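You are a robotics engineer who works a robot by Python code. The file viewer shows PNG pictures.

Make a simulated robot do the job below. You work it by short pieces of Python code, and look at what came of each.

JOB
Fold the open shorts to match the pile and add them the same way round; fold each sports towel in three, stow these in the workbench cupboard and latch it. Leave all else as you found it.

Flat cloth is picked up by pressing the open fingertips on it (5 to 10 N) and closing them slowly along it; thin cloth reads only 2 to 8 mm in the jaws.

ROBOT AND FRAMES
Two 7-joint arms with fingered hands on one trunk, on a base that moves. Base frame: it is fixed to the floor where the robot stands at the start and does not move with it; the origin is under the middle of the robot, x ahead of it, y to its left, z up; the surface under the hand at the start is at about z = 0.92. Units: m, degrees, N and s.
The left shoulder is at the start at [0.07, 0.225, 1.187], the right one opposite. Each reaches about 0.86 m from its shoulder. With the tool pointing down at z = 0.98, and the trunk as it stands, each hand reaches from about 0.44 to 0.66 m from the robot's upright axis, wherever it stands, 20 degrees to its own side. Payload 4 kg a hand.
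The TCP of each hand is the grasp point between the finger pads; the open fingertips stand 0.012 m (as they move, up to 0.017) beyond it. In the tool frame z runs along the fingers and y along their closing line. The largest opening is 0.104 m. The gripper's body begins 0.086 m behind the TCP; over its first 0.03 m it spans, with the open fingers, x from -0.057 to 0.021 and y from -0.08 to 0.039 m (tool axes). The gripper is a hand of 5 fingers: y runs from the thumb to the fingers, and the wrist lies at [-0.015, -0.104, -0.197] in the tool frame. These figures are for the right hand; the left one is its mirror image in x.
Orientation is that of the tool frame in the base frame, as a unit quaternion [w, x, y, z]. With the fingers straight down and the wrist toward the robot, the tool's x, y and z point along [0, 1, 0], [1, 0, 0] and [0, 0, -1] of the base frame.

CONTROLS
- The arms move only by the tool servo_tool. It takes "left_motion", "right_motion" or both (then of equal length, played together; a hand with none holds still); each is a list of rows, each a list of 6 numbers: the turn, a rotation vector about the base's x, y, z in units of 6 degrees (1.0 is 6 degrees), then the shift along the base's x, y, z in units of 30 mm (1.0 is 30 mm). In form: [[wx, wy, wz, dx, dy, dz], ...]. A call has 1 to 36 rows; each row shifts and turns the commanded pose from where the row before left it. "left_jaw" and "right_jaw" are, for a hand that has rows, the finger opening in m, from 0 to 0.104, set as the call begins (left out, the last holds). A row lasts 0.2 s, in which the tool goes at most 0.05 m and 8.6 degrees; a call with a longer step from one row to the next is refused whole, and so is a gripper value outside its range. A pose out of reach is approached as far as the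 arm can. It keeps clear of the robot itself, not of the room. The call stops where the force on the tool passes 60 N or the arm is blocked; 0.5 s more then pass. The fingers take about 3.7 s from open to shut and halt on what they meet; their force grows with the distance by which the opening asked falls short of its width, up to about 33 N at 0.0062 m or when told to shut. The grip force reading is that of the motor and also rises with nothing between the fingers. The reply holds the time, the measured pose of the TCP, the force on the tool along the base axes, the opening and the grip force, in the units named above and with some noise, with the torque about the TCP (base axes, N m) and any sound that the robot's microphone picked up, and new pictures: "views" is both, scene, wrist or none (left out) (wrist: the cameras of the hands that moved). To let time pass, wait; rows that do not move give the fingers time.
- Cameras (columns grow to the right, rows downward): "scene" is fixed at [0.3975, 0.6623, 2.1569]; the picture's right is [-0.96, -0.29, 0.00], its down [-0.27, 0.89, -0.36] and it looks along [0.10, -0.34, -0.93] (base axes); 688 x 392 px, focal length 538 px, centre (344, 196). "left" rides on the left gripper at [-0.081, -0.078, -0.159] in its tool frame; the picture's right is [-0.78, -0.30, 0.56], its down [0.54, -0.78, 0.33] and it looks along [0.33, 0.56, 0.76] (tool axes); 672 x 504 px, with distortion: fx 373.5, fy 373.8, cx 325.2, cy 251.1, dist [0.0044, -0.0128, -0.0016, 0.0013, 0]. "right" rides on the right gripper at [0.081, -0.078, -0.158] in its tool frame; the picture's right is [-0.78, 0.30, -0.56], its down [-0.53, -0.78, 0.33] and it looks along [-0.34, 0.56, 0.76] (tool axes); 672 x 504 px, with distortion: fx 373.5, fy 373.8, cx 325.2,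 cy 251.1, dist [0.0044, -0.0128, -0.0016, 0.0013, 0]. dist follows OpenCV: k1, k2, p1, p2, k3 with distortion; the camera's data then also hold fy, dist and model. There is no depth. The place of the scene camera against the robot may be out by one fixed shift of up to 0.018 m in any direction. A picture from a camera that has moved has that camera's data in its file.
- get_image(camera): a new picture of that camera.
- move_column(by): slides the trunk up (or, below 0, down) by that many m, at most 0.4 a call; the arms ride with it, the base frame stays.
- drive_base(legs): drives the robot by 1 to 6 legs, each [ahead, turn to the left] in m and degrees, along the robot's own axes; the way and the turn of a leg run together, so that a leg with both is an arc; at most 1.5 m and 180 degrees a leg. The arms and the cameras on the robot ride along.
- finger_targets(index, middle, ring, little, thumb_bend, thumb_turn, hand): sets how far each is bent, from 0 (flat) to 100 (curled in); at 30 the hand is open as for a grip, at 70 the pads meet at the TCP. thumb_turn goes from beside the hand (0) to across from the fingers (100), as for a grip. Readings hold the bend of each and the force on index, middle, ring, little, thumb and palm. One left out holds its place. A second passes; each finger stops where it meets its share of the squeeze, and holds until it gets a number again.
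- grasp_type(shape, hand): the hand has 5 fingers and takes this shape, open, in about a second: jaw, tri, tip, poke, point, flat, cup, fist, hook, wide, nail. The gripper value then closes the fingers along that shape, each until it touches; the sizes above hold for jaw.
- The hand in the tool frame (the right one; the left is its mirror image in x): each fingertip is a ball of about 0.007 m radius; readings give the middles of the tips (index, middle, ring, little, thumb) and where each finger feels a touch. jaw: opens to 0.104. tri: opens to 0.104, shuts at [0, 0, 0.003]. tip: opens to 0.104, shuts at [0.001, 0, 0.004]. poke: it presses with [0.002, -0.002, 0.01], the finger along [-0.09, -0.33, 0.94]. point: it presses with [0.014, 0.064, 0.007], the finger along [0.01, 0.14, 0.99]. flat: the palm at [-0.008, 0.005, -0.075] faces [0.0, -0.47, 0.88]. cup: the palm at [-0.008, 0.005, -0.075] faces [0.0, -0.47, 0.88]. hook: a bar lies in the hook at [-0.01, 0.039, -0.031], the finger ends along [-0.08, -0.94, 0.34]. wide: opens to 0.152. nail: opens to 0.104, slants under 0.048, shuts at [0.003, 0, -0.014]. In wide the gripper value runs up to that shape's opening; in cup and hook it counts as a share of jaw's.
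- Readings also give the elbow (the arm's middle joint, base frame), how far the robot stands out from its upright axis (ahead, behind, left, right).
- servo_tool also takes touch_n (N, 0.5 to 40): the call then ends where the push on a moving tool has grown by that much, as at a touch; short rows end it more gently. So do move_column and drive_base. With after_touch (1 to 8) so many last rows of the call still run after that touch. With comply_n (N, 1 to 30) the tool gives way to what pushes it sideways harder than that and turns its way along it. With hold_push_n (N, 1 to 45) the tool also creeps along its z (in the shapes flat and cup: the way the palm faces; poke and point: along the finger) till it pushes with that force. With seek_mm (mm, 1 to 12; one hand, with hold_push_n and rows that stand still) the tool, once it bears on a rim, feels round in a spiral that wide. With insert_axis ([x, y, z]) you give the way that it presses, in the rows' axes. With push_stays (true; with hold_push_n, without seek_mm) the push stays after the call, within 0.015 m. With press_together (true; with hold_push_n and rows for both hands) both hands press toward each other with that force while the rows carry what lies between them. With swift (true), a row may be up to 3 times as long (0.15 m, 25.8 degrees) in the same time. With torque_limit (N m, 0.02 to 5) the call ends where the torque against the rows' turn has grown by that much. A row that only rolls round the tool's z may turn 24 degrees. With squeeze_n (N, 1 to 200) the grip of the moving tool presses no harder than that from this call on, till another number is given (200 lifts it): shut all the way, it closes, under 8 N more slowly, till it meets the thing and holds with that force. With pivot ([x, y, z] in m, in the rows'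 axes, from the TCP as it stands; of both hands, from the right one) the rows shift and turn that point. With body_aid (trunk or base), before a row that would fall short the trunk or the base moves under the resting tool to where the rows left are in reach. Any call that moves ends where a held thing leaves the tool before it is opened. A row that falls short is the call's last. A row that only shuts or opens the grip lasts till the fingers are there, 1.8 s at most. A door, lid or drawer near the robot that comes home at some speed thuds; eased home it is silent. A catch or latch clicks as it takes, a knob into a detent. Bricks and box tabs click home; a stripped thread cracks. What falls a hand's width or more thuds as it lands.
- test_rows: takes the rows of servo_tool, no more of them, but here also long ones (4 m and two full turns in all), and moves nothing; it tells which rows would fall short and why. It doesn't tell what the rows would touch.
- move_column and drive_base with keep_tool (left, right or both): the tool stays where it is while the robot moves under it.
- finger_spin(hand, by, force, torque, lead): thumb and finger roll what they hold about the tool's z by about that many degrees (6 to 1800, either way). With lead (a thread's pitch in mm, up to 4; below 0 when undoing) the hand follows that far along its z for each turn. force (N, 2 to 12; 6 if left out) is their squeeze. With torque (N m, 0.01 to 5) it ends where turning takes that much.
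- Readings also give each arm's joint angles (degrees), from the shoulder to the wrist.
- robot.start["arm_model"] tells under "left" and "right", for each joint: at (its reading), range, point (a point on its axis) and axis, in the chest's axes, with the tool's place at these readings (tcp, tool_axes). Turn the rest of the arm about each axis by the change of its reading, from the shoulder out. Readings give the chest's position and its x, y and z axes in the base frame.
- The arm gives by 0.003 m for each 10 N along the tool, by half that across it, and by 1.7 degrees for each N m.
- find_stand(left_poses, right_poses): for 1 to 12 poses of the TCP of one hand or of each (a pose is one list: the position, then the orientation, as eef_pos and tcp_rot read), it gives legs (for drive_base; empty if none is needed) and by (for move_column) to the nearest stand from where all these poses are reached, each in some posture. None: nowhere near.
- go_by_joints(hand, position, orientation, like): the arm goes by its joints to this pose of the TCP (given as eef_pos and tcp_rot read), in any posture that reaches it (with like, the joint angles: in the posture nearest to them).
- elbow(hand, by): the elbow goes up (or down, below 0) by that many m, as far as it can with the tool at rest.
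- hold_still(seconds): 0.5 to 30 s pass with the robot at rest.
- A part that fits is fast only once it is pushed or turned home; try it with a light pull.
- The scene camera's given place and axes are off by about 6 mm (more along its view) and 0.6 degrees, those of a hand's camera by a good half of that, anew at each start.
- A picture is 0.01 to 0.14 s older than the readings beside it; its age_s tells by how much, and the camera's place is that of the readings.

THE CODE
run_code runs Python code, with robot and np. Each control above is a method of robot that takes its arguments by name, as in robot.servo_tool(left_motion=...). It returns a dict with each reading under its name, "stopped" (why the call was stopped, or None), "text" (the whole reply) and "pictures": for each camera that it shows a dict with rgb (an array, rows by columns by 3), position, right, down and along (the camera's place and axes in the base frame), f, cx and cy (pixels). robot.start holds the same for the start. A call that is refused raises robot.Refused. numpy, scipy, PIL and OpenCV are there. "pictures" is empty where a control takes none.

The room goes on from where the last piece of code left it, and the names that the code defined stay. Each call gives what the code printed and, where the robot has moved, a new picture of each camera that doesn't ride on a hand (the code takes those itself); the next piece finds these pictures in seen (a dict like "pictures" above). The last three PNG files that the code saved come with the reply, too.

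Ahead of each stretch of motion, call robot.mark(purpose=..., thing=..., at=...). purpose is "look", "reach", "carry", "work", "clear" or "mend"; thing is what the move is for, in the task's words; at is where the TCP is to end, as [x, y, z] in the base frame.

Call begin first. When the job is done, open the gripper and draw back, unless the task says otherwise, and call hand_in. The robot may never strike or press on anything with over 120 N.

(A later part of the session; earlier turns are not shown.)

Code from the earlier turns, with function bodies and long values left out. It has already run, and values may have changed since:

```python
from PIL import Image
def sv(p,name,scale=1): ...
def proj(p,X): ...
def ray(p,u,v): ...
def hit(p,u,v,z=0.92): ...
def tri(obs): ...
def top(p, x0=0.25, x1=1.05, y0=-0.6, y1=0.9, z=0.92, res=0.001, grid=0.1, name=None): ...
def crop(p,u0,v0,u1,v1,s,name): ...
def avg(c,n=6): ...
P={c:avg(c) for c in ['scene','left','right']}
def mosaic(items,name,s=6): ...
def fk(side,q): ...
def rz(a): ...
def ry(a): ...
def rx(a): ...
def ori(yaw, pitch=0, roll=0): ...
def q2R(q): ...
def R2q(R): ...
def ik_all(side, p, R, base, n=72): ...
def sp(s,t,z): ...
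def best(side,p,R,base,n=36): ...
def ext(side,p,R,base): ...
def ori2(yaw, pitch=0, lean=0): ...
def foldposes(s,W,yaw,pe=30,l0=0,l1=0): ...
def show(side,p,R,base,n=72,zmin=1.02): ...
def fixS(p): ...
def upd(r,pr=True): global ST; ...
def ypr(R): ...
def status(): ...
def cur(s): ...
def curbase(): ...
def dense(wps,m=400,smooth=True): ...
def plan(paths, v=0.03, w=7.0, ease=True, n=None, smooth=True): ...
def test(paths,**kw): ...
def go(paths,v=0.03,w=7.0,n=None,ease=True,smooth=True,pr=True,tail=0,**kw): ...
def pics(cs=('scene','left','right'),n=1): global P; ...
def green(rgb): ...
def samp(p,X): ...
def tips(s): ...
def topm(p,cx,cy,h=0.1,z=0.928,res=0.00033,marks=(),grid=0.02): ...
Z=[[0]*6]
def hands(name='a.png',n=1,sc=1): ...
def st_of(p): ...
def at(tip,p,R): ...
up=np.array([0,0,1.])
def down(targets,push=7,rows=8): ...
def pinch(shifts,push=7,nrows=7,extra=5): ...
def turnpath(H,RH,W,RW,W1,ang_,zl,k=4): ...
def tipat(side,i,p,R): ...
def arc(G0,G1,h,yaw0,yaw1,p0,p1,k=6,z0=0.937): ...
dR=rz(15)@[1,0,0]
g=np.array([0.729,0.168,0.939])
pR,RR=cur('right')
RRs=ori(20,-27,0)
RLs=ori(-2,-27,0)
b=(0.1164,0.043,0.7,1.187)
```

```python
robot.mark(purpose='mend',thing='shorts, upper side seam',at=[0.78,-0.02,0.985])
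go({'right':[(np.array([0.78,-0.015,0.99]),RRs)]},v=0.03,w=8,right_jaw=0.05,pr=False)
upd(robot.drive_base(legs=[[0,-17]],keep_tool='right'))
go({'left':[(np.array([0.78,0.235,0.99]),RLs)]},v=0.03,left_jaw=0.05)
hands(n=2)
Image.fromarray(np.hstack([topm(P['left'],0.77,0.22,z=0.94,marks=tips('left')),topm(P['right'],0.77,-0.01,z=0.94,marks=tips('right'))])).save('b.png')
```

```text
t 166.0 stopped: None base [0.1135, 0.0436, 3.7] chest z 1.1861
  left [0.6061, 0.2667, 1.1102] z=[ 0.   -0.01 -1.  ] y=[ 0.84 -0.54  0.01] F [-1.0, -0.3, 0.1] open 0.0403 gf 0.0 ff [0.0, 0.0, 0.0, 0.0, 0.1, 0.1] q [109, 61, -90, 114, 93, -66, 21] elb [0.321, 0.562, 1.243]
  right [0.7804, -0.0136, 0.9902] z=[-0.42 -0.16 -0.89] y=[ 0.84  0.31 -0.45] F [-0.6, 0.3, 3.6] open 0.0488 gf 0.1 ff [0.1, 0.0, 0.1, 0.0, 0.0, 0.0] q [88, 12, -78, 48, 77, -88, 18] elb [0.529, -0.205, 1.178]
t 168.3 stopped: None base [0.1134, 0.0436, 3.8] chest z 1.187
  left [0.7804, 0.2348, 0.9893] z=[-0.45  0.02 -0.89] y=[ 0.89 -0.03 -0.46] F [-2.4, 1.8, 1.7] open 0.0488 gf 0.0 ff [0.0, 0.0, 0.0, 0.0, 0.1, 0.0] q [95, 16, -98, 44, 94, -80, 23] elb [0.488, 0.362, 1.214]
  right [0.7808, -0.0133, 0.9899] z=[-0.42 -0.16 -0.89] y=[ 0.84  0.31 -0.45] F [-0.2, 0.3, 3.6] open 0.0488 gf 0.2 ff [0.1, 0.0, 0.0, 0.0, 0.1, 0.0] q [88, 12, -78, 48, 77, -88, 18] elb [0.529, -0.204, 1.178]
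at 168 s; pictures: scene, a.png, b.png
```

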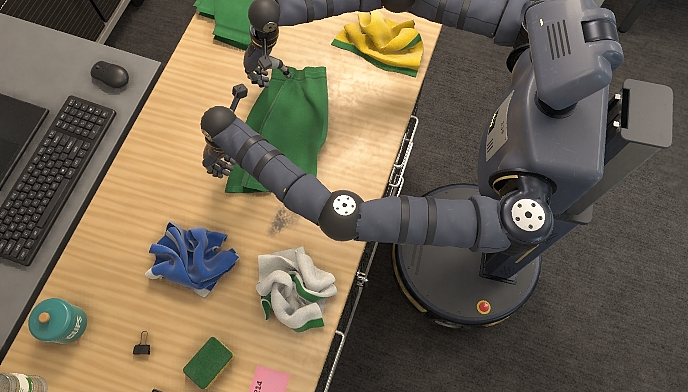

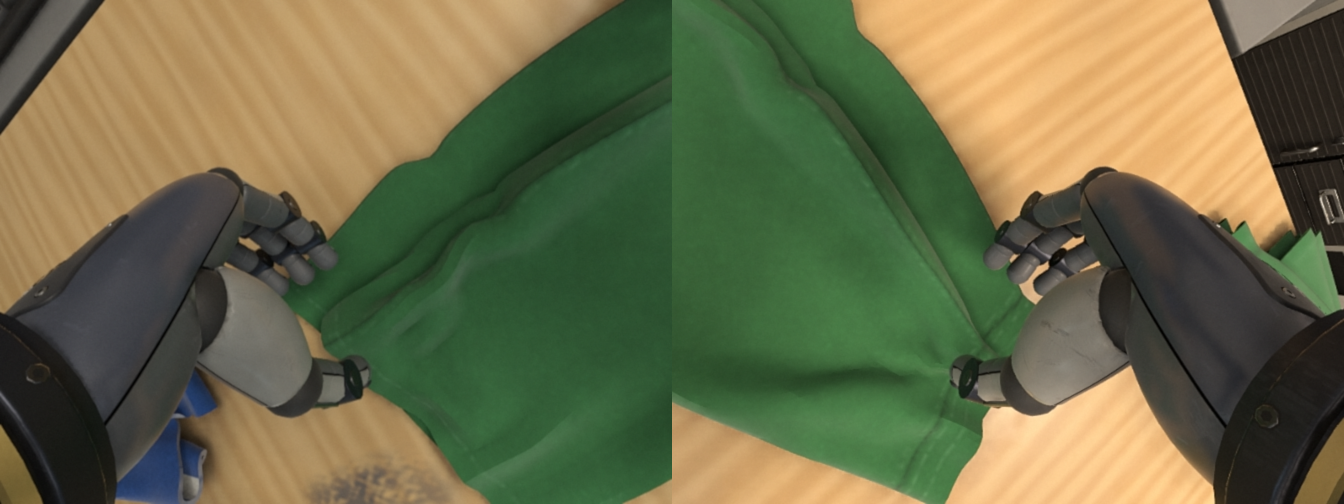

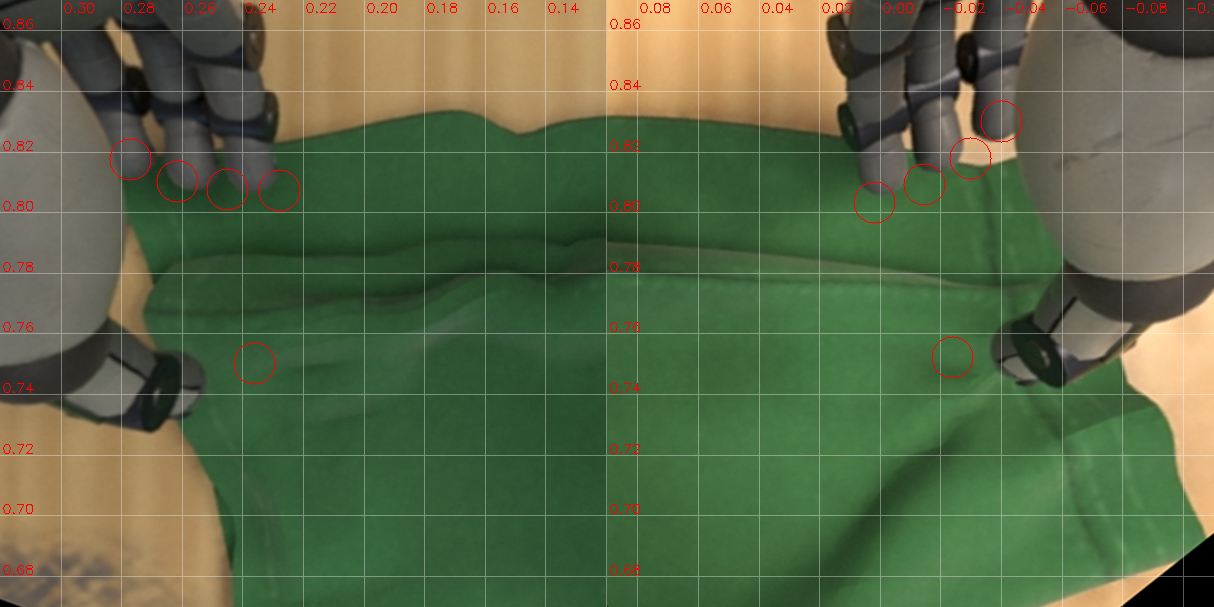

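```python
dL=rz(-2)@[1,0,0]; dR=rz(20)@[1,0,0]
a0=np.array([0.798,0.218,0.9345]); b0=np.array([0.797,0.006,0.9345])
pl=[tipat('left',0,a0,RLs),tipat('left',0,a0-dL*0.028,RLs)]; pr=[tipat('right',0,b0,RRs),tipat('right',0,b0-dR*0.03,RRs)]
go({'left':pl[:1],'right':pr[:1]},v=0.015,pr=False)
go({'left':pl[1:],'right':pr[1:]},v=0.008)
hands()
```

```text
t 171.3 stopped: None base [0.1135, 0.0436, 3.8] chest z 1.1859
  left [0.7437, 0.2259, 0.9521] z=[-0.46  0.01 -0.89] y=[ 0.89 -0.03 -0.46] F [0.1, -0.4, 1.5] open 0.0488 gf 0.1 ff [0.0, 0.0, 0.0, 0.0, 0.0, 0.0] q [94, 22, -101, 61, 92, -76, 34] elb [0.475, 0.399, 1.205]
  right [0.7469, -0.0186, 0.952] z=[-0.43 -0.15 -0.89] y=[ 0.84  0.31 -0.45] F [0.9, 0.5, 2.5] open 0.0492 gf 0.1 ff [0.0, 0.0, 0.0, 0.0, 0.0, 0.0] q [83, 19, -78, 63, 75, -86, 26] elb [0.521, -0.245, 1.149]
at 171 s; pictures: scene, a.png
```

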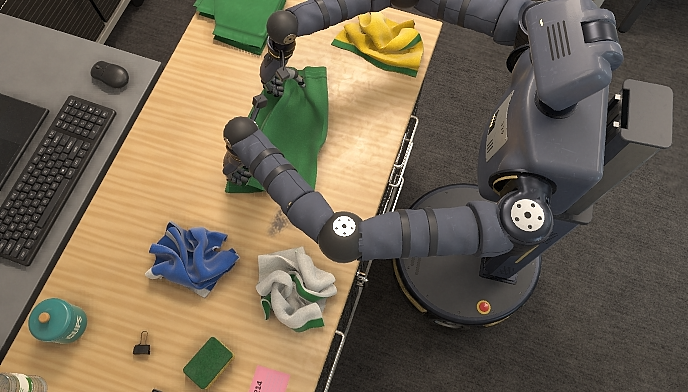

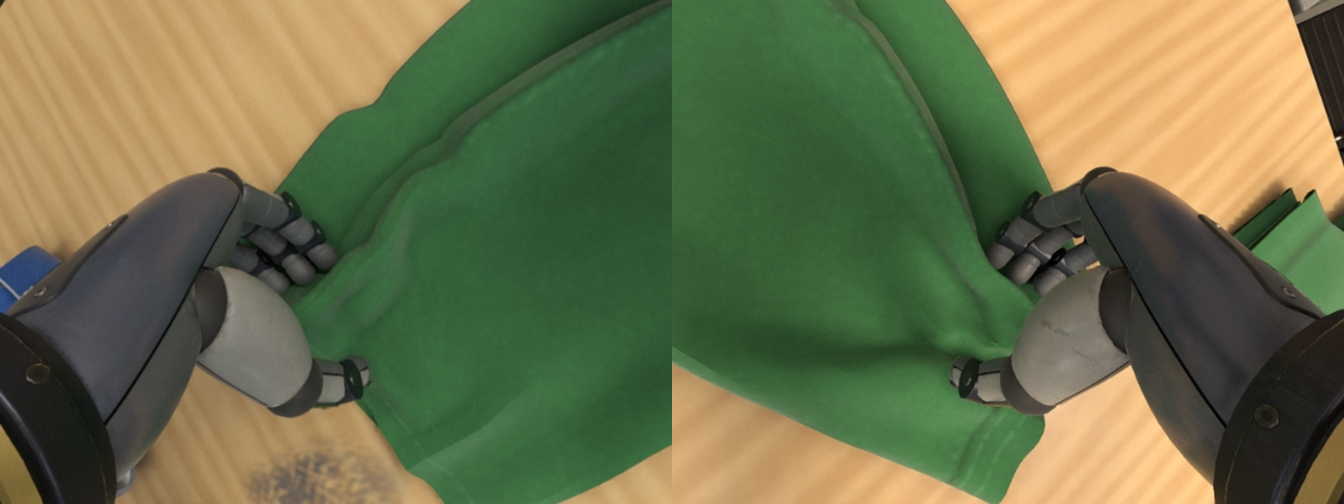

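```python
a1=tips('left')[0]; b1=tips('right')[0]
RLs2=ori(-2,-1,0); RRs2=ori(20,-1,0)
# fingers stay where they are, opening goes to 0.036
pl=[(np.array([a1[0],a1[1],0.9335])-RLs2@np.array([-0.0055,0.025,0.004]),RLs2)]
pr=[(np.array([b1[0],b1[1],0.9335])-RRs2@np.array([0.0055,0.025,0.004]),RRs2)]
go({'left':pl,'right':pr},n=6,left_jaw=0.036,right_jaw=0.036); print(tips('left'),tips('right'))
pL,RL=cur('left'); pR,RR=cur('right')
go({'left':[(pL-dL*0.006,RL)],'right':[(pR-dR*0.006,RR)]},n=6,ease=False,tail=3,left_jaw=0,right_jaw=0)
pL,RL=cur('left'); pR,RR=cur('right'); GL=pL.copy(); GR=pR.copy()
go({'left':[(pL+up*0.04,RL)],'right':[(pR+up*0.035,RR)]},v=0.012)
hands()
```

```text
t 173.0 stopped: None base [0.1135, 0.0436, 3.8] chest z 1.187
  left [0.7454, 0.2251, 0.9386] z=[-0.01  0.   -1.  ] y=[ 1.   -0.04 -0.01] F [-0.9, 1.1, 1.0] open 0.0347 gf 0.0 ff [0.1, 0.0, 0.1, 0.0, 0.1, 0.1] q [96, 35, -107, 91, 62, -55, 63] elb [0.438, 0.465, 1.209]
  right [0.7476, -0.0174, 0.9388] z=[-0.02 -0.01 -1.  ] y=[ 0.94  0.34 -0.02] F [2.5, -0.8, 2.4] open 0.0363 gf 0.0 ff [0.1, 0.0, 0.1, 0.1, 0.1, 0.0] q [76, 34, -79, 92, 54, -67, 45] elb [0.488, -0.325, 1.122]
[[0.7698 0.2178 0.9344]
 [0.7697 0.2356 0.9345]
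 [0.7713 0.2525 0.9373]
 [0.7742 0.2671 0.95  ]
 [0.7191 0.2261 0.9358]] [[ 0.769  -0.0037  0.9342]
 [ 0.7755 -0.019   0.9343]
 [ 0.7811 -0.0351  0.9381]
 [ 0.7891 -0.0487  0.9495]
 [ 0.7232 -0.0263  0.9361]]
t 175.2 stopped: None base [0.1135, 0.0436, 3.8] chest z 1.187
  left [0.7388, 0.2259, 0.9392] z=[-0.01  0.   -1.  ] y=[ 1.   -0.04 -0.01] F [-0.5, 0.4, 1.9] open 0.0 gf 33.4 ff [0.0, 0.1, 0.0, 0.0, 0.0, 0.0] q [96, 36, -107, 93, 61, -56, 64] elb [0.436, 0.469, 1.209]
  right [0.7425, -0.0192, 0.9388] z=[-0.02 -0.01 -1.  ] y=[ 0.94  0.34 -0.02] F [3.4, -0.4, 4.5] open 0.0 gf 33.4 ff [0.0, 0.0, 0.0, 0.1, 0.0, 0.0] q [76, 34, -79, 93, 54, -67, 45] elb [0.486, -0.328, 1.121]
t 176.8 stopped: None base [0.1134, 0.0436, 3.8] chest z 1.1869
  left [0.7389, 0.2256, 0.9787] z=[-0.01  0.   -1.  ] y=[ 1.   -0.04 -0.01] F [-0.8, 0.3, -1.0] open 0.0 gf 32.6 ff [0.0, 0.1, 0.0, 0.1, 0.0, 0.0] q [99, 37, -104, 94, 65, -59, 61] elb [0.432, 0.472, 1.225]
  right [0.7421, -0.0195, 0.973] z=[-0.02 -0.01 -1.  ] y=[ 0.94  0.34 -0.02] F [0.2, -0.1, 3.4] open 0.0 gf 32.7 ff [0.1, 0.0, 0.1, 0.1, 0.0, 0.1] q [79, 34, -77, 94, 57, -71, 44] elb [0.488, -0.329, 1.136]
at 177 s; pictures: scene, a.png
```

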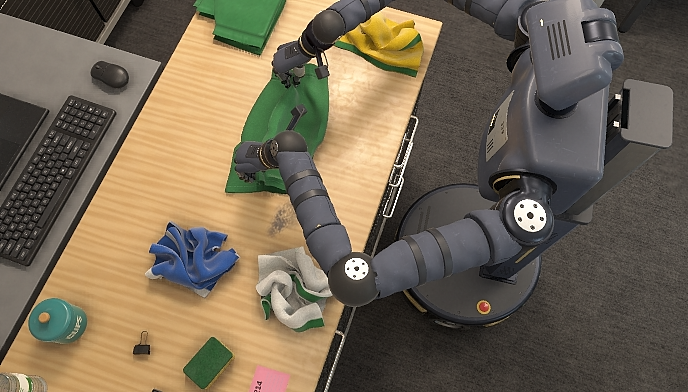

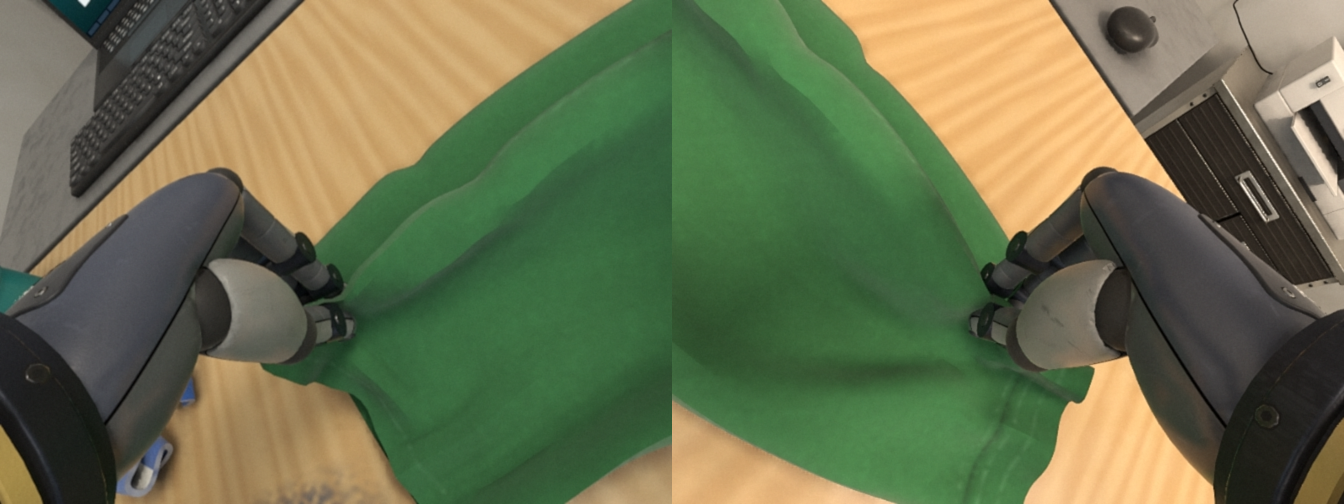

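```python
pL,RL=cur('left'); pR,RR=cur('right')
go({'left':[(np.array([0.72,0.228,1.06]),ori(0,-10))],'right':[(np.array([0.735,-0.02,1.012]),ori(20,-8))]},v=0.018)
hands()
```

```text
t 179.2 stopped: None base [0.1135, 0.0436, 3.8] chest z 1.1865
  left [0.7204, 0.2273, 1.0595] z=[-0.18  0.   -0.98] y=[ 0.98  0.   -0.18] F [-0.2, 0.9, -0.5] open 0.0 gf 33.0 ff [0.0, 0.0, 0.1, 0.0, 0.0, 0.0] q [107, 34, -100, 88, 83, -73, 51] elb [0.431, 0.46, 1.265]
  right [0.7351, -0.0209, 1.012] z=[-0.13 -0.05 -0.99] y=[ 0.93  0.34 -0.14] F [-0.7, 1.4, 1.2] open 0.0 gf 33.1 ff [0.0, 0.1, 0.0, 0.1, 0.1, 0.0] q [85, 32, -76, 89, 66, -78, 40] elb [0.499, -0.3149, 1.164]
at 180 s; pictures: scene, a.png
```

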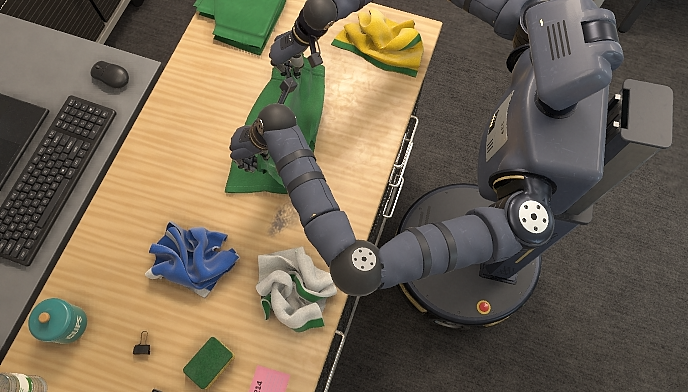

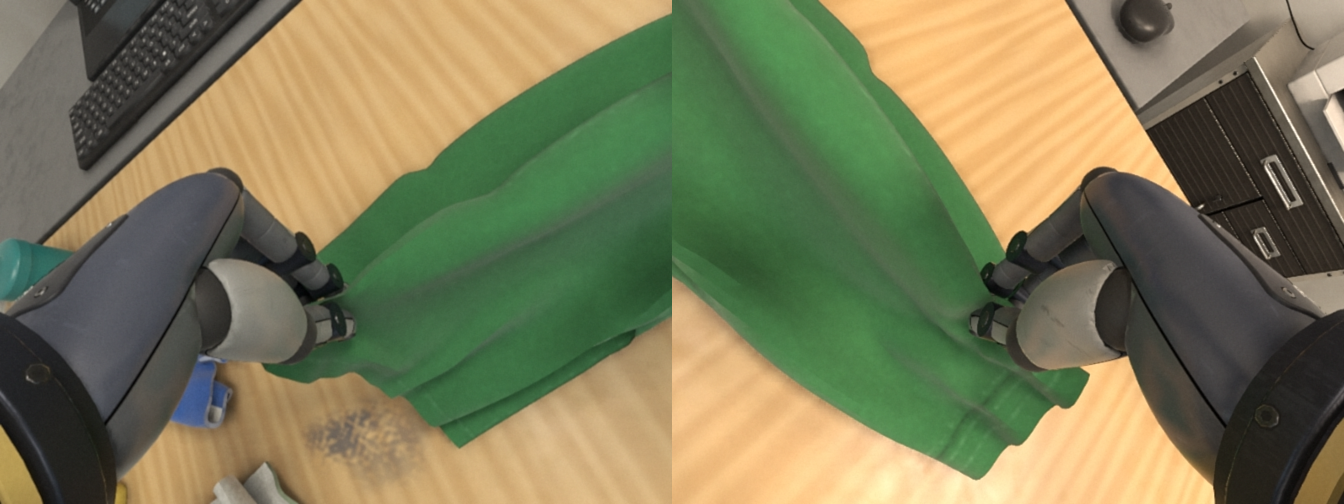

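```python
pics(n=3)
a=top(P['left'],0.55,0.9,-0.2,0.35,z=0.927,res=0.0006,grid=0.05); b=top(P['scene'],0.55,0.9,-0.2,0.35,z=0.93,res=0.0006,grid=0.05)
Image.fromarray(np.vstack([a,b])).save('b.png'); crop(P['left'],250,150,672,480,3,'a.png')
```

```text
at 180 s; pictures: b.png, a.png
```

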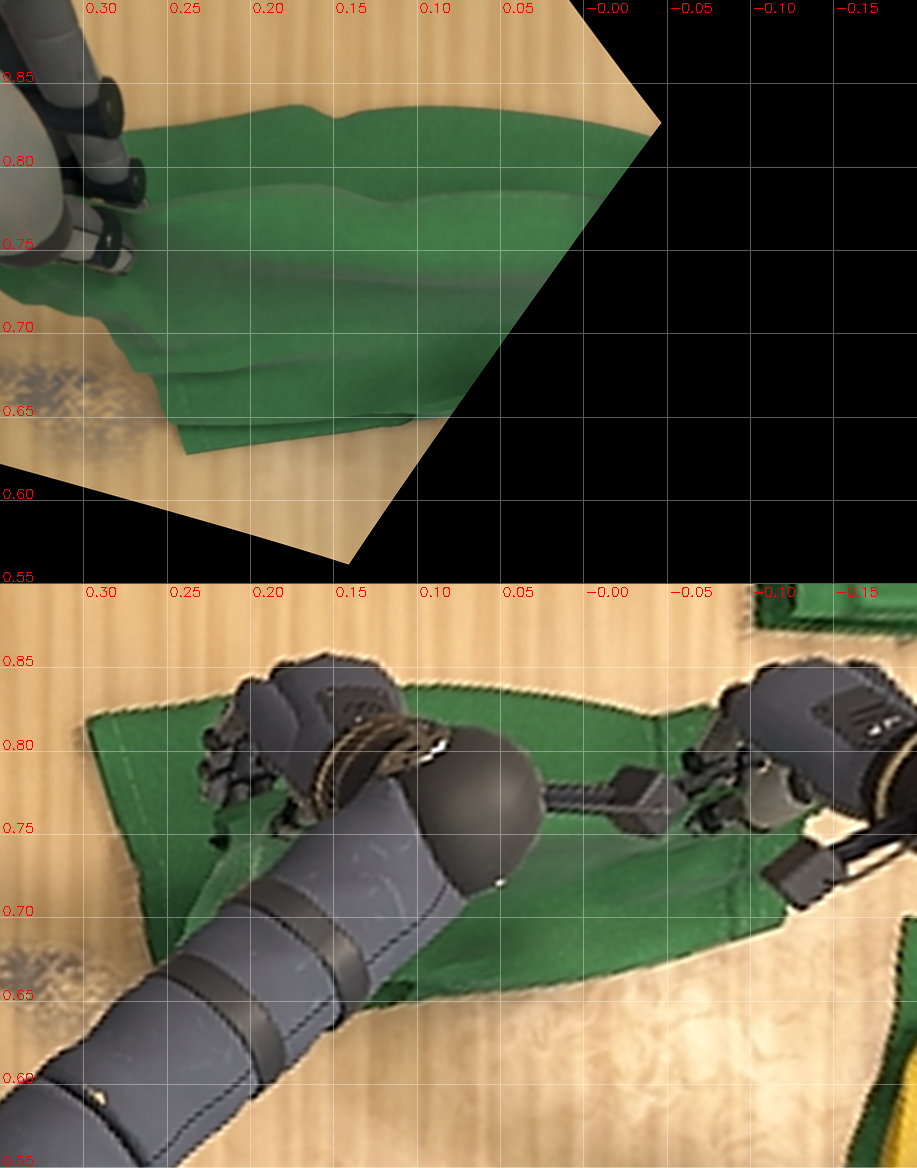

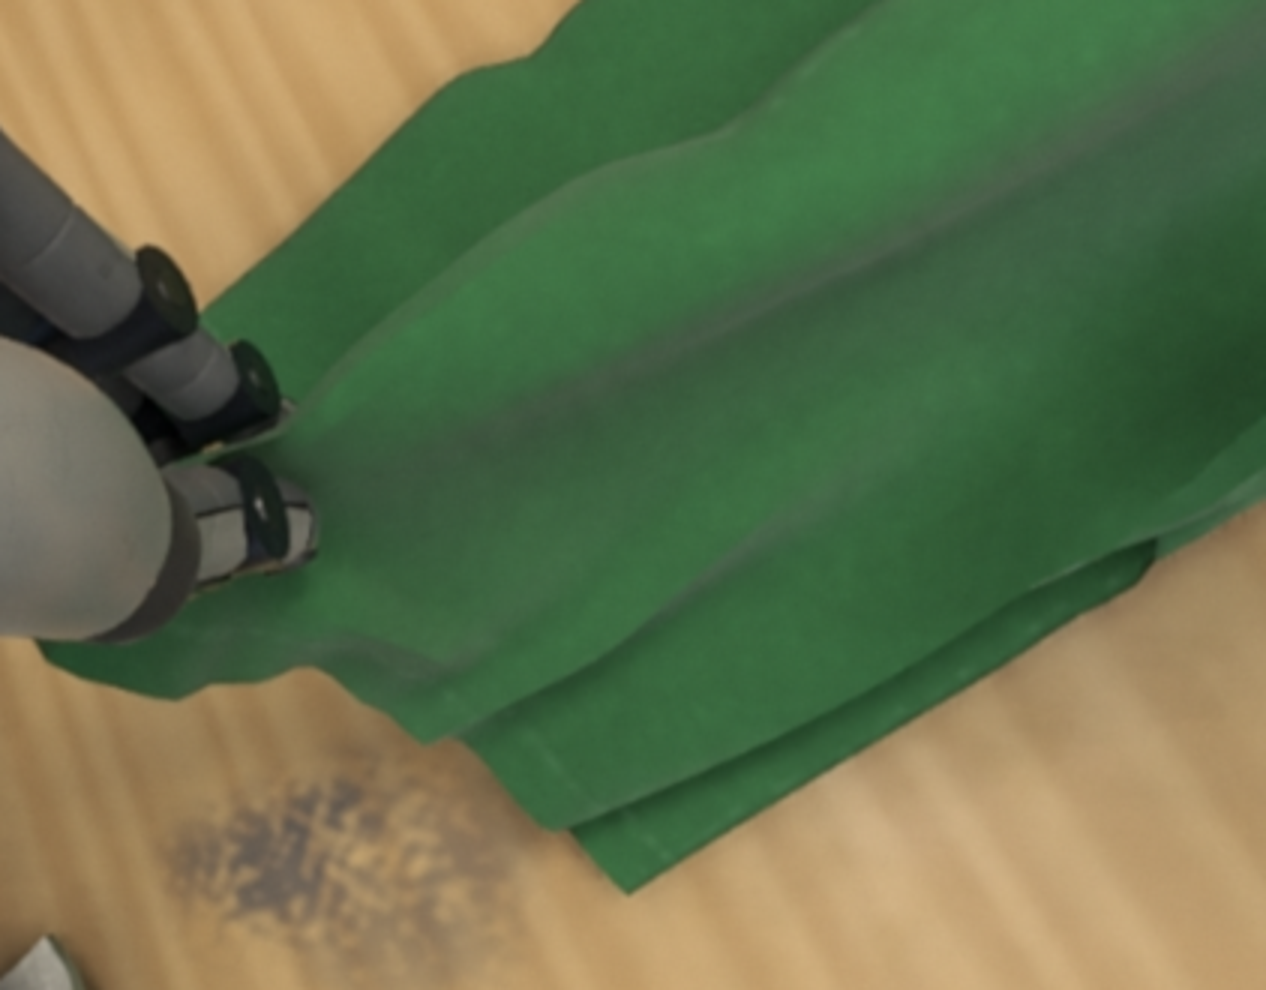

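```python
pl=[(np.array([0.765,0.24,1.012]),ori(5,-17)),(np.array([0.80,0.25,0.949]),ori(8,-22))]
pr=[(np.array([0.772,-0.015,0.985]),ori(18,-14)),(np.array([0.797,-0.01,0.949]),ori(16,-19))]
r=test({'left':pl,'right':pr},v=0.015)
if 'every row' in r['text']:
    go({'left':pl,'right':pr},v=0.015); hands(n=2)
    top(P['scene'],0.55,0.9,-0.2,0.35,z=0.93,res=0.0005,grid=0.05,name='b.png');
```

```text
12 rows: every row is in reach
left fingertips at the last pose, as now bent (base frame): [[0.804, 0.244, 0.942], [0.8, 0.263, 0.943], [0.796, 0.278, 0.948], [0.8, 0.293, 0.959], [0.791, 0.249, 0.948]]
right fingertips at the last pose, as now bent (base frame): [[0.798, -0.002, 0.943], [0.8, -0.021, 0.945], [0.805, -0.037, 0.949], [0.814, -0.049, 0.959], [0.791, -0.012, 0.948]]
t 182.7 stopped: None base [0.1135, 0.0436, 3.8] chest z 1.1866
  left [0.8001, 0.2493, 0.9491] z=[-0.36 -0.06 -0.93] y=[ 0.92  0.13 -0.37] F [-2.7, -2.7, 2.5] open 0.0 gf 32.8 ff [0.0, 0.0, 0.1, 0.1, 0.1, 0.0] q [92, 18, -100, 47, 90, -72, 35] elb [0.485, 0.374, 1.196]
  right [0.7963, -0.0097, 0.9485] z=[-0.31 -0.09 -0.95] y=[ 0.91  0.26 -0.33] F [-0.8, 1.5, 2.7] open 0.0 gf 33.5 ff [0.0, 0.0, 0.0, 0.0, 0.0, 0.1] q [83, 16, -77, 55, 70, -78, 26] elb [0.524, -0.226, 1.149]
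at 183 s; pictures: scene, a.png, b.png
```

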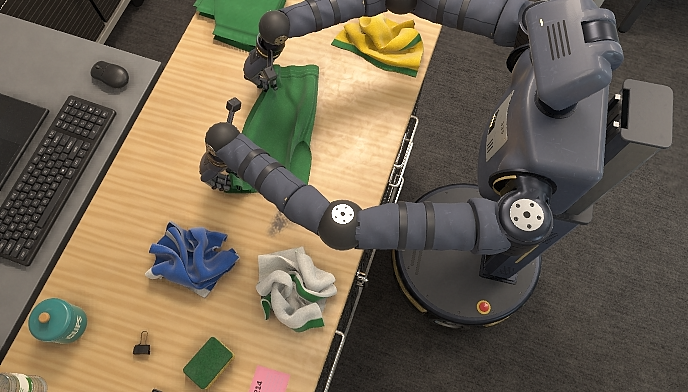

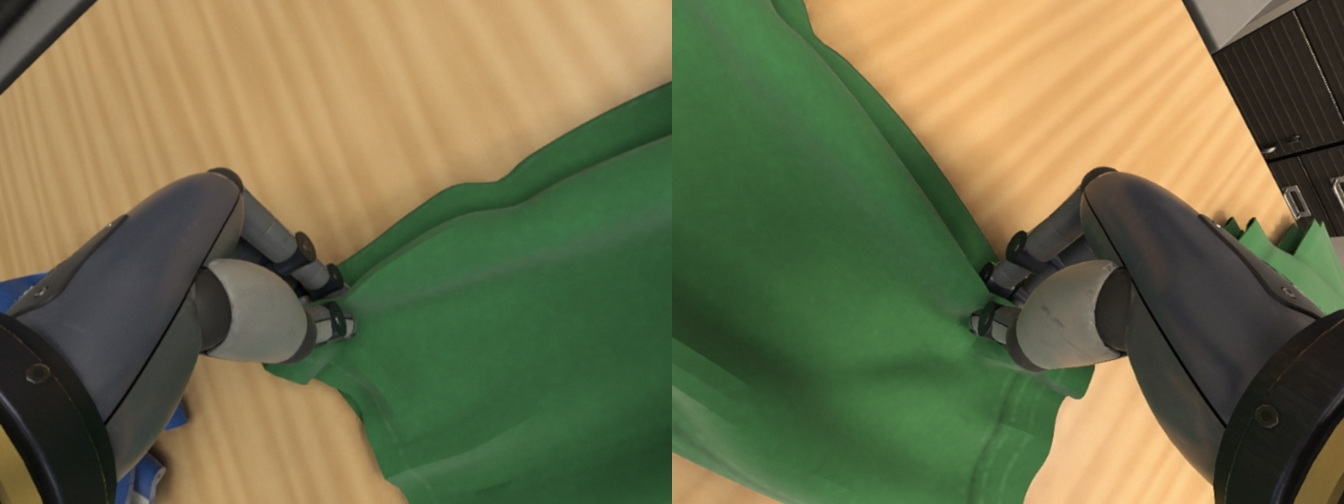

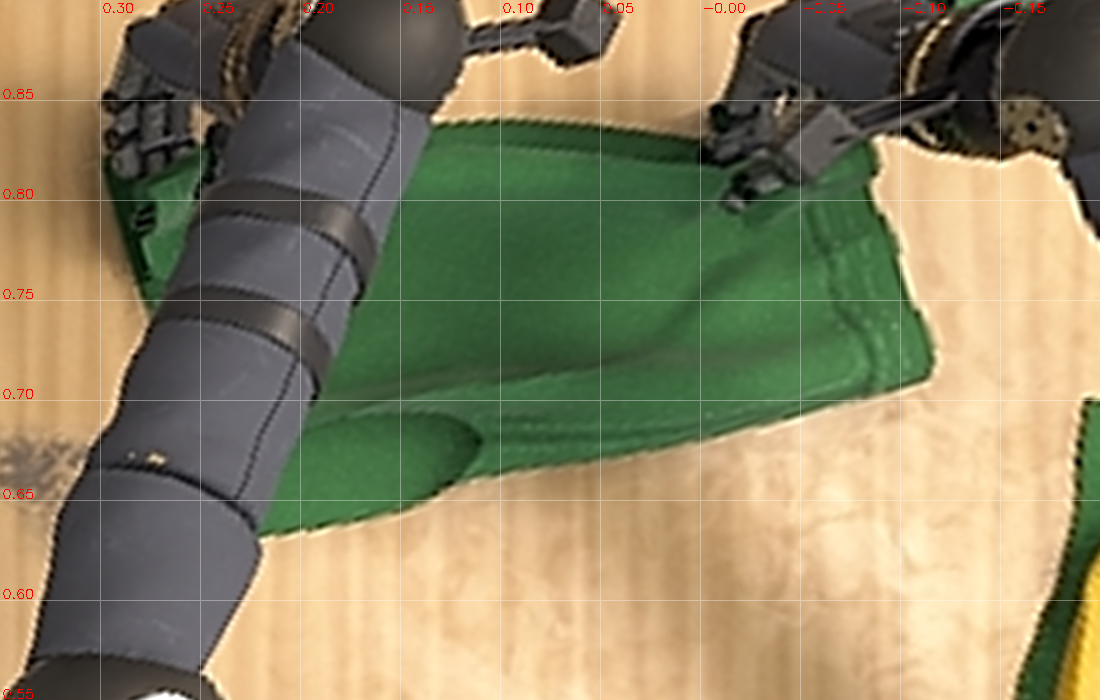

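```python
pics(n=6)
crop(P['scene'],215,50,345,205,7,'a.png')
def enh(p,name,s=2):
    g=p['rgb'][...,1].astype(np.float32); m=green(p['rgb']); lo,hi=np.percentile(g[m],[0.5,99.5])
    im=np.clip((g-lo)/(hi-lo),0,1)*255; Image.fromarray(im.astype(np.uint8)).resize((g.shape[1]*s,g.shape[0]*s),Image.BICUBIC).save(name)
enh(P['right'],'b.png'); enh(P['left'],'c.png')
```

```text
at 183 s; pictures: a.png, b.png, c.png
```

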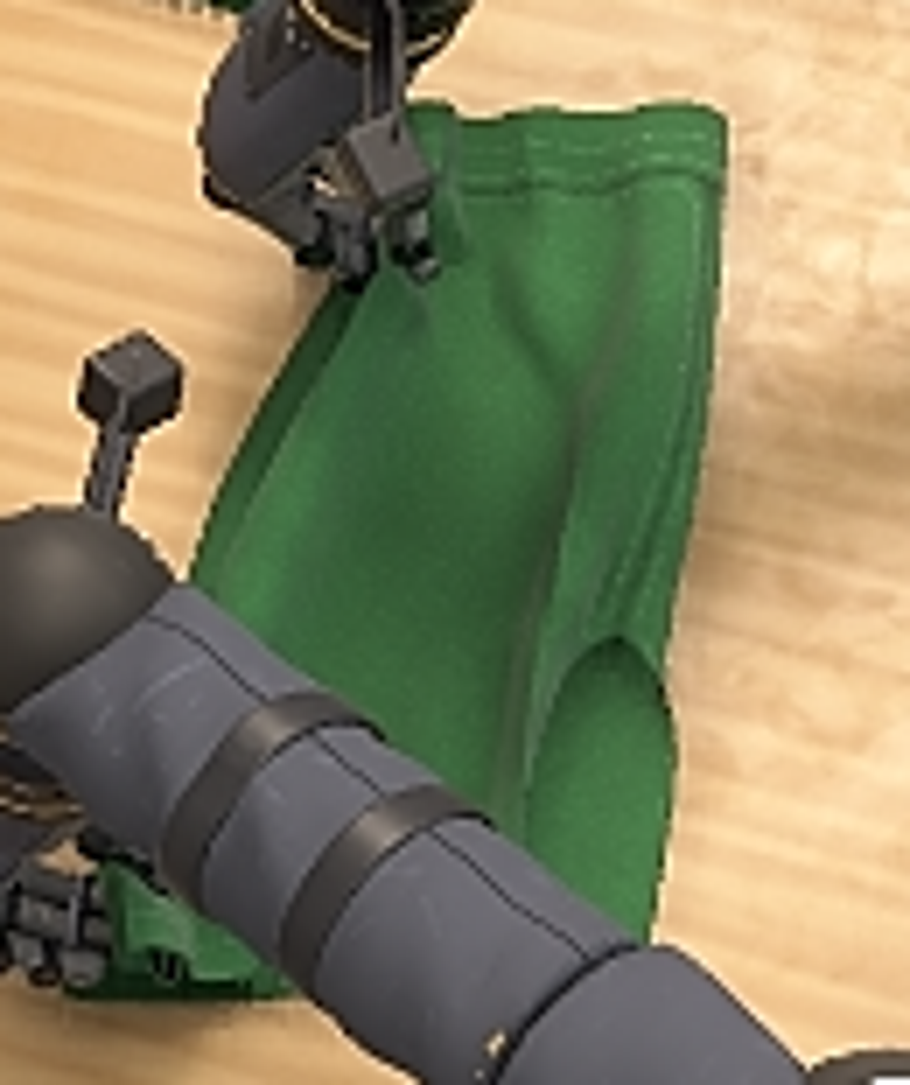

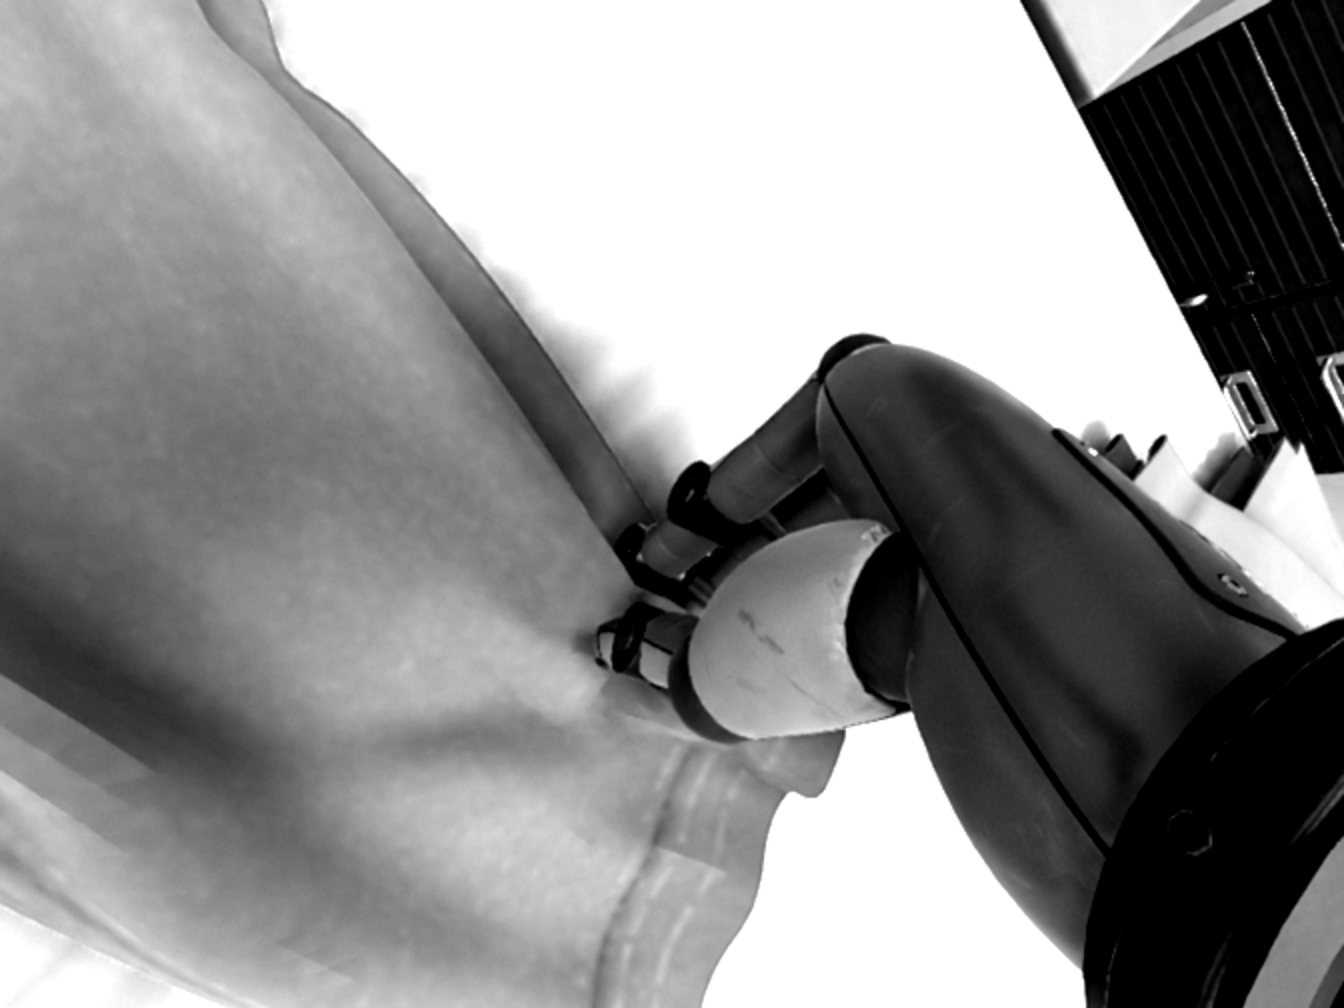

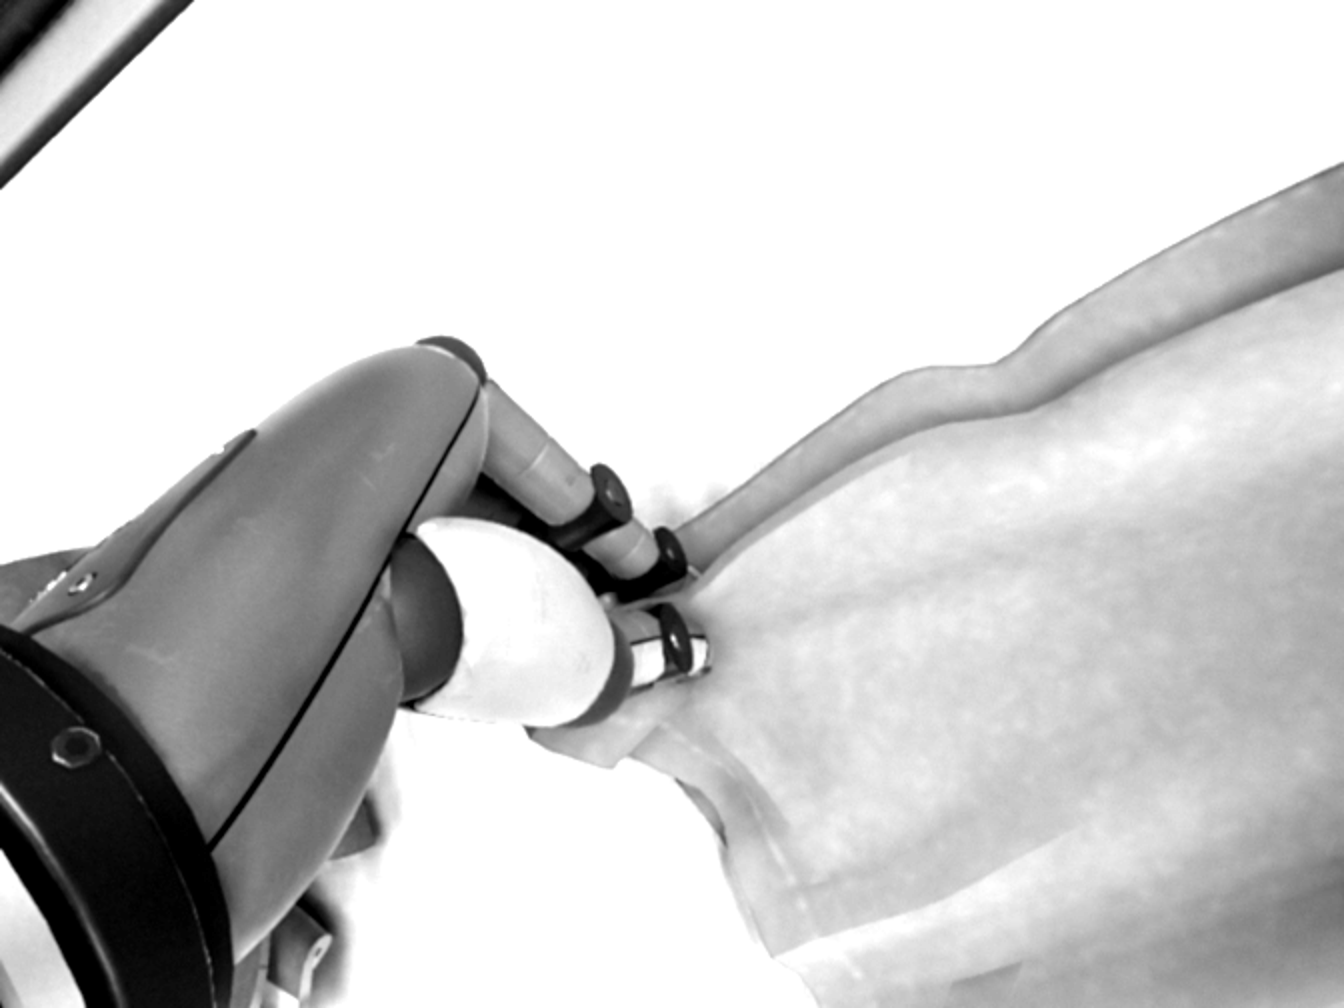

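```python
pL,RL=cur('left'); pR,RR=cur('right')
robot.mark(purpose='clear',thing='shorts',at=[0.70,0.33,1.03])
go({'left':[(pL+[0.002,0,0.001],RL)],'right':[(pR+[0.002,0,0.001],RR)]},n=4,ease=False,left_jaw=0.04,right_jaw=0.04,pr=False)
pl=[(pL+[0.025,0.004,0.012],ori(8,-15)),(np.array([0.79,0.30,1.02]),ori(-20,0)),(np.array([0.68,0.36,1.02]),ori(-60,5))]
pr=[(pR+[0.025,0.006,0.012],ori(16,-12)),(np.array([0.80,-0.06,1.02]),ori(40,0)),(np.array([0.72,-0.10,1.03]),ori(70,5))]
r=test({'left':pl,'right':pr},v=0.025)
if 'every row' in r['text']:
    go({'left':pl,'right':pr},v=0.025); hands(n=2)
    top(P['scene'],0.55,0.9,-0.2,0.35,z=0.93,res=0.0005,grid=0.05,name='b.png');
```

```text
14 rows: every row is in reach
left fingertips at the last pose, as now bent (base frame): [[0.689, 0.333, 1.018], [0.703, 0.342, 1.019], [0.718, 0.35, 1.023], [0.731, 0.357, 1.035], [0.666, 0.384, 1.015]]
right fingertips at the last pose, as now bent (base frame): [[0.724, -0.073, 1.028], [0.74, -0.078, 1.028], [0.756, -0.084, 1.031], [0.771, -0.088, 1.045], [0.711, -0.126, 1.025]]
t 187.8 stopped: None base [0.1135, 0.0436, 3.8] chest z 1.1869
  left [0.6797, 0.3604, 1.0206] z=[ 0.05 -0.07 -1.  ] y=[ 0.5  -0.86  0.09] F [0.2, 0.2, 0.4] open 0.0406 gf 0.2 ff [0.0, 0.0, 0.0, 0.0, 0.0, 0.0] q [87, 60, -82, 84, 117, -63, -46] elb [0.334, 0.56, 1.181]
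  right [0.7196, -0.1003, 1.0299] z=[ 0.03  0.08 -1.  ] y=[0.35 0.93 0.08] F [-1.4, -1.9, 1.1] open 0.0413 gf 0.0 ff [0.1, 0.0, 0.0, 0.0, 0.1, 0.0] q [75, 47, -61, 86, 99, -71, -32] elb [0.447, -0.389, 1.133]
at 188 s; pictures: scene, a.png, b.png
```

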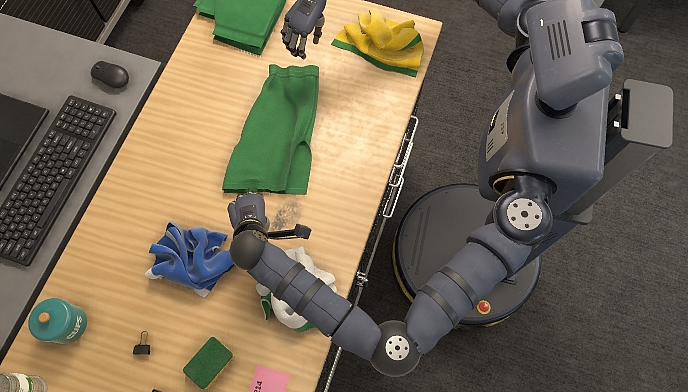

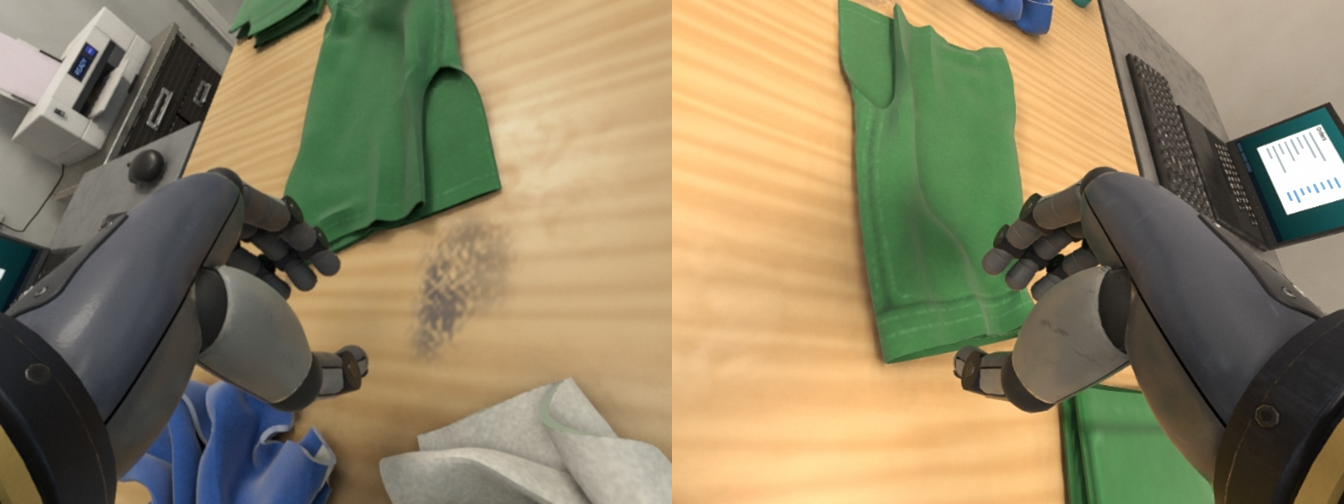

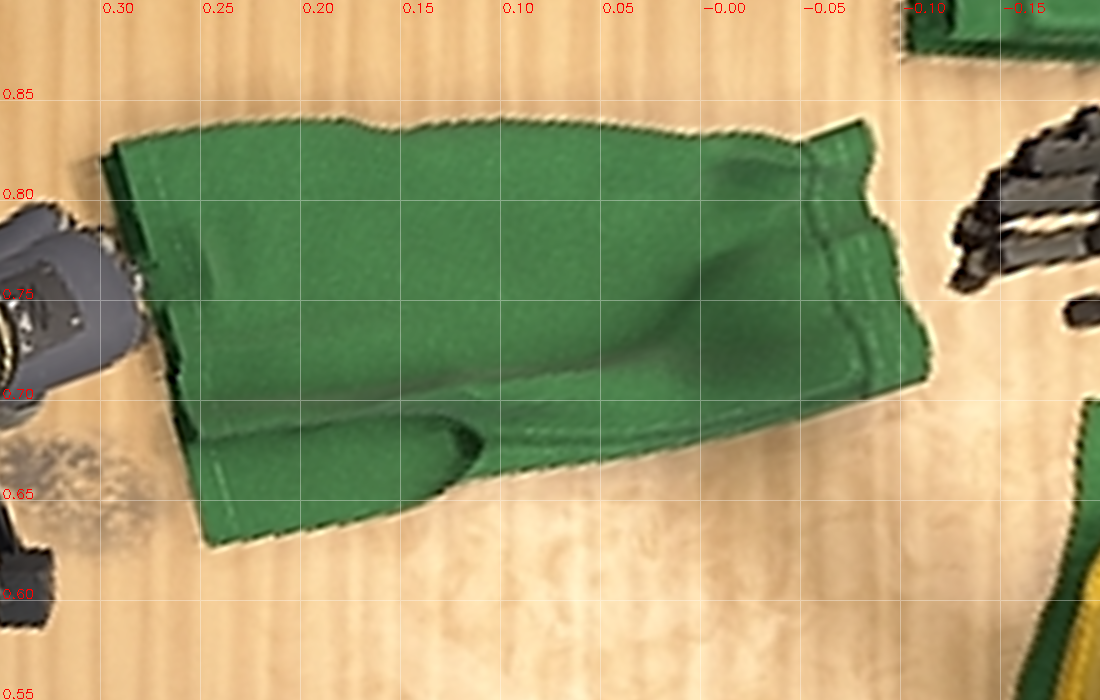

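```python
pics(n=8); crop(P['left'],280,0,520,270,5,'a.png'); crop(P['right'],150,0,370,380,3.5,'b.png')
```

```text
at 188 s; pictures: a.png, b.png
```

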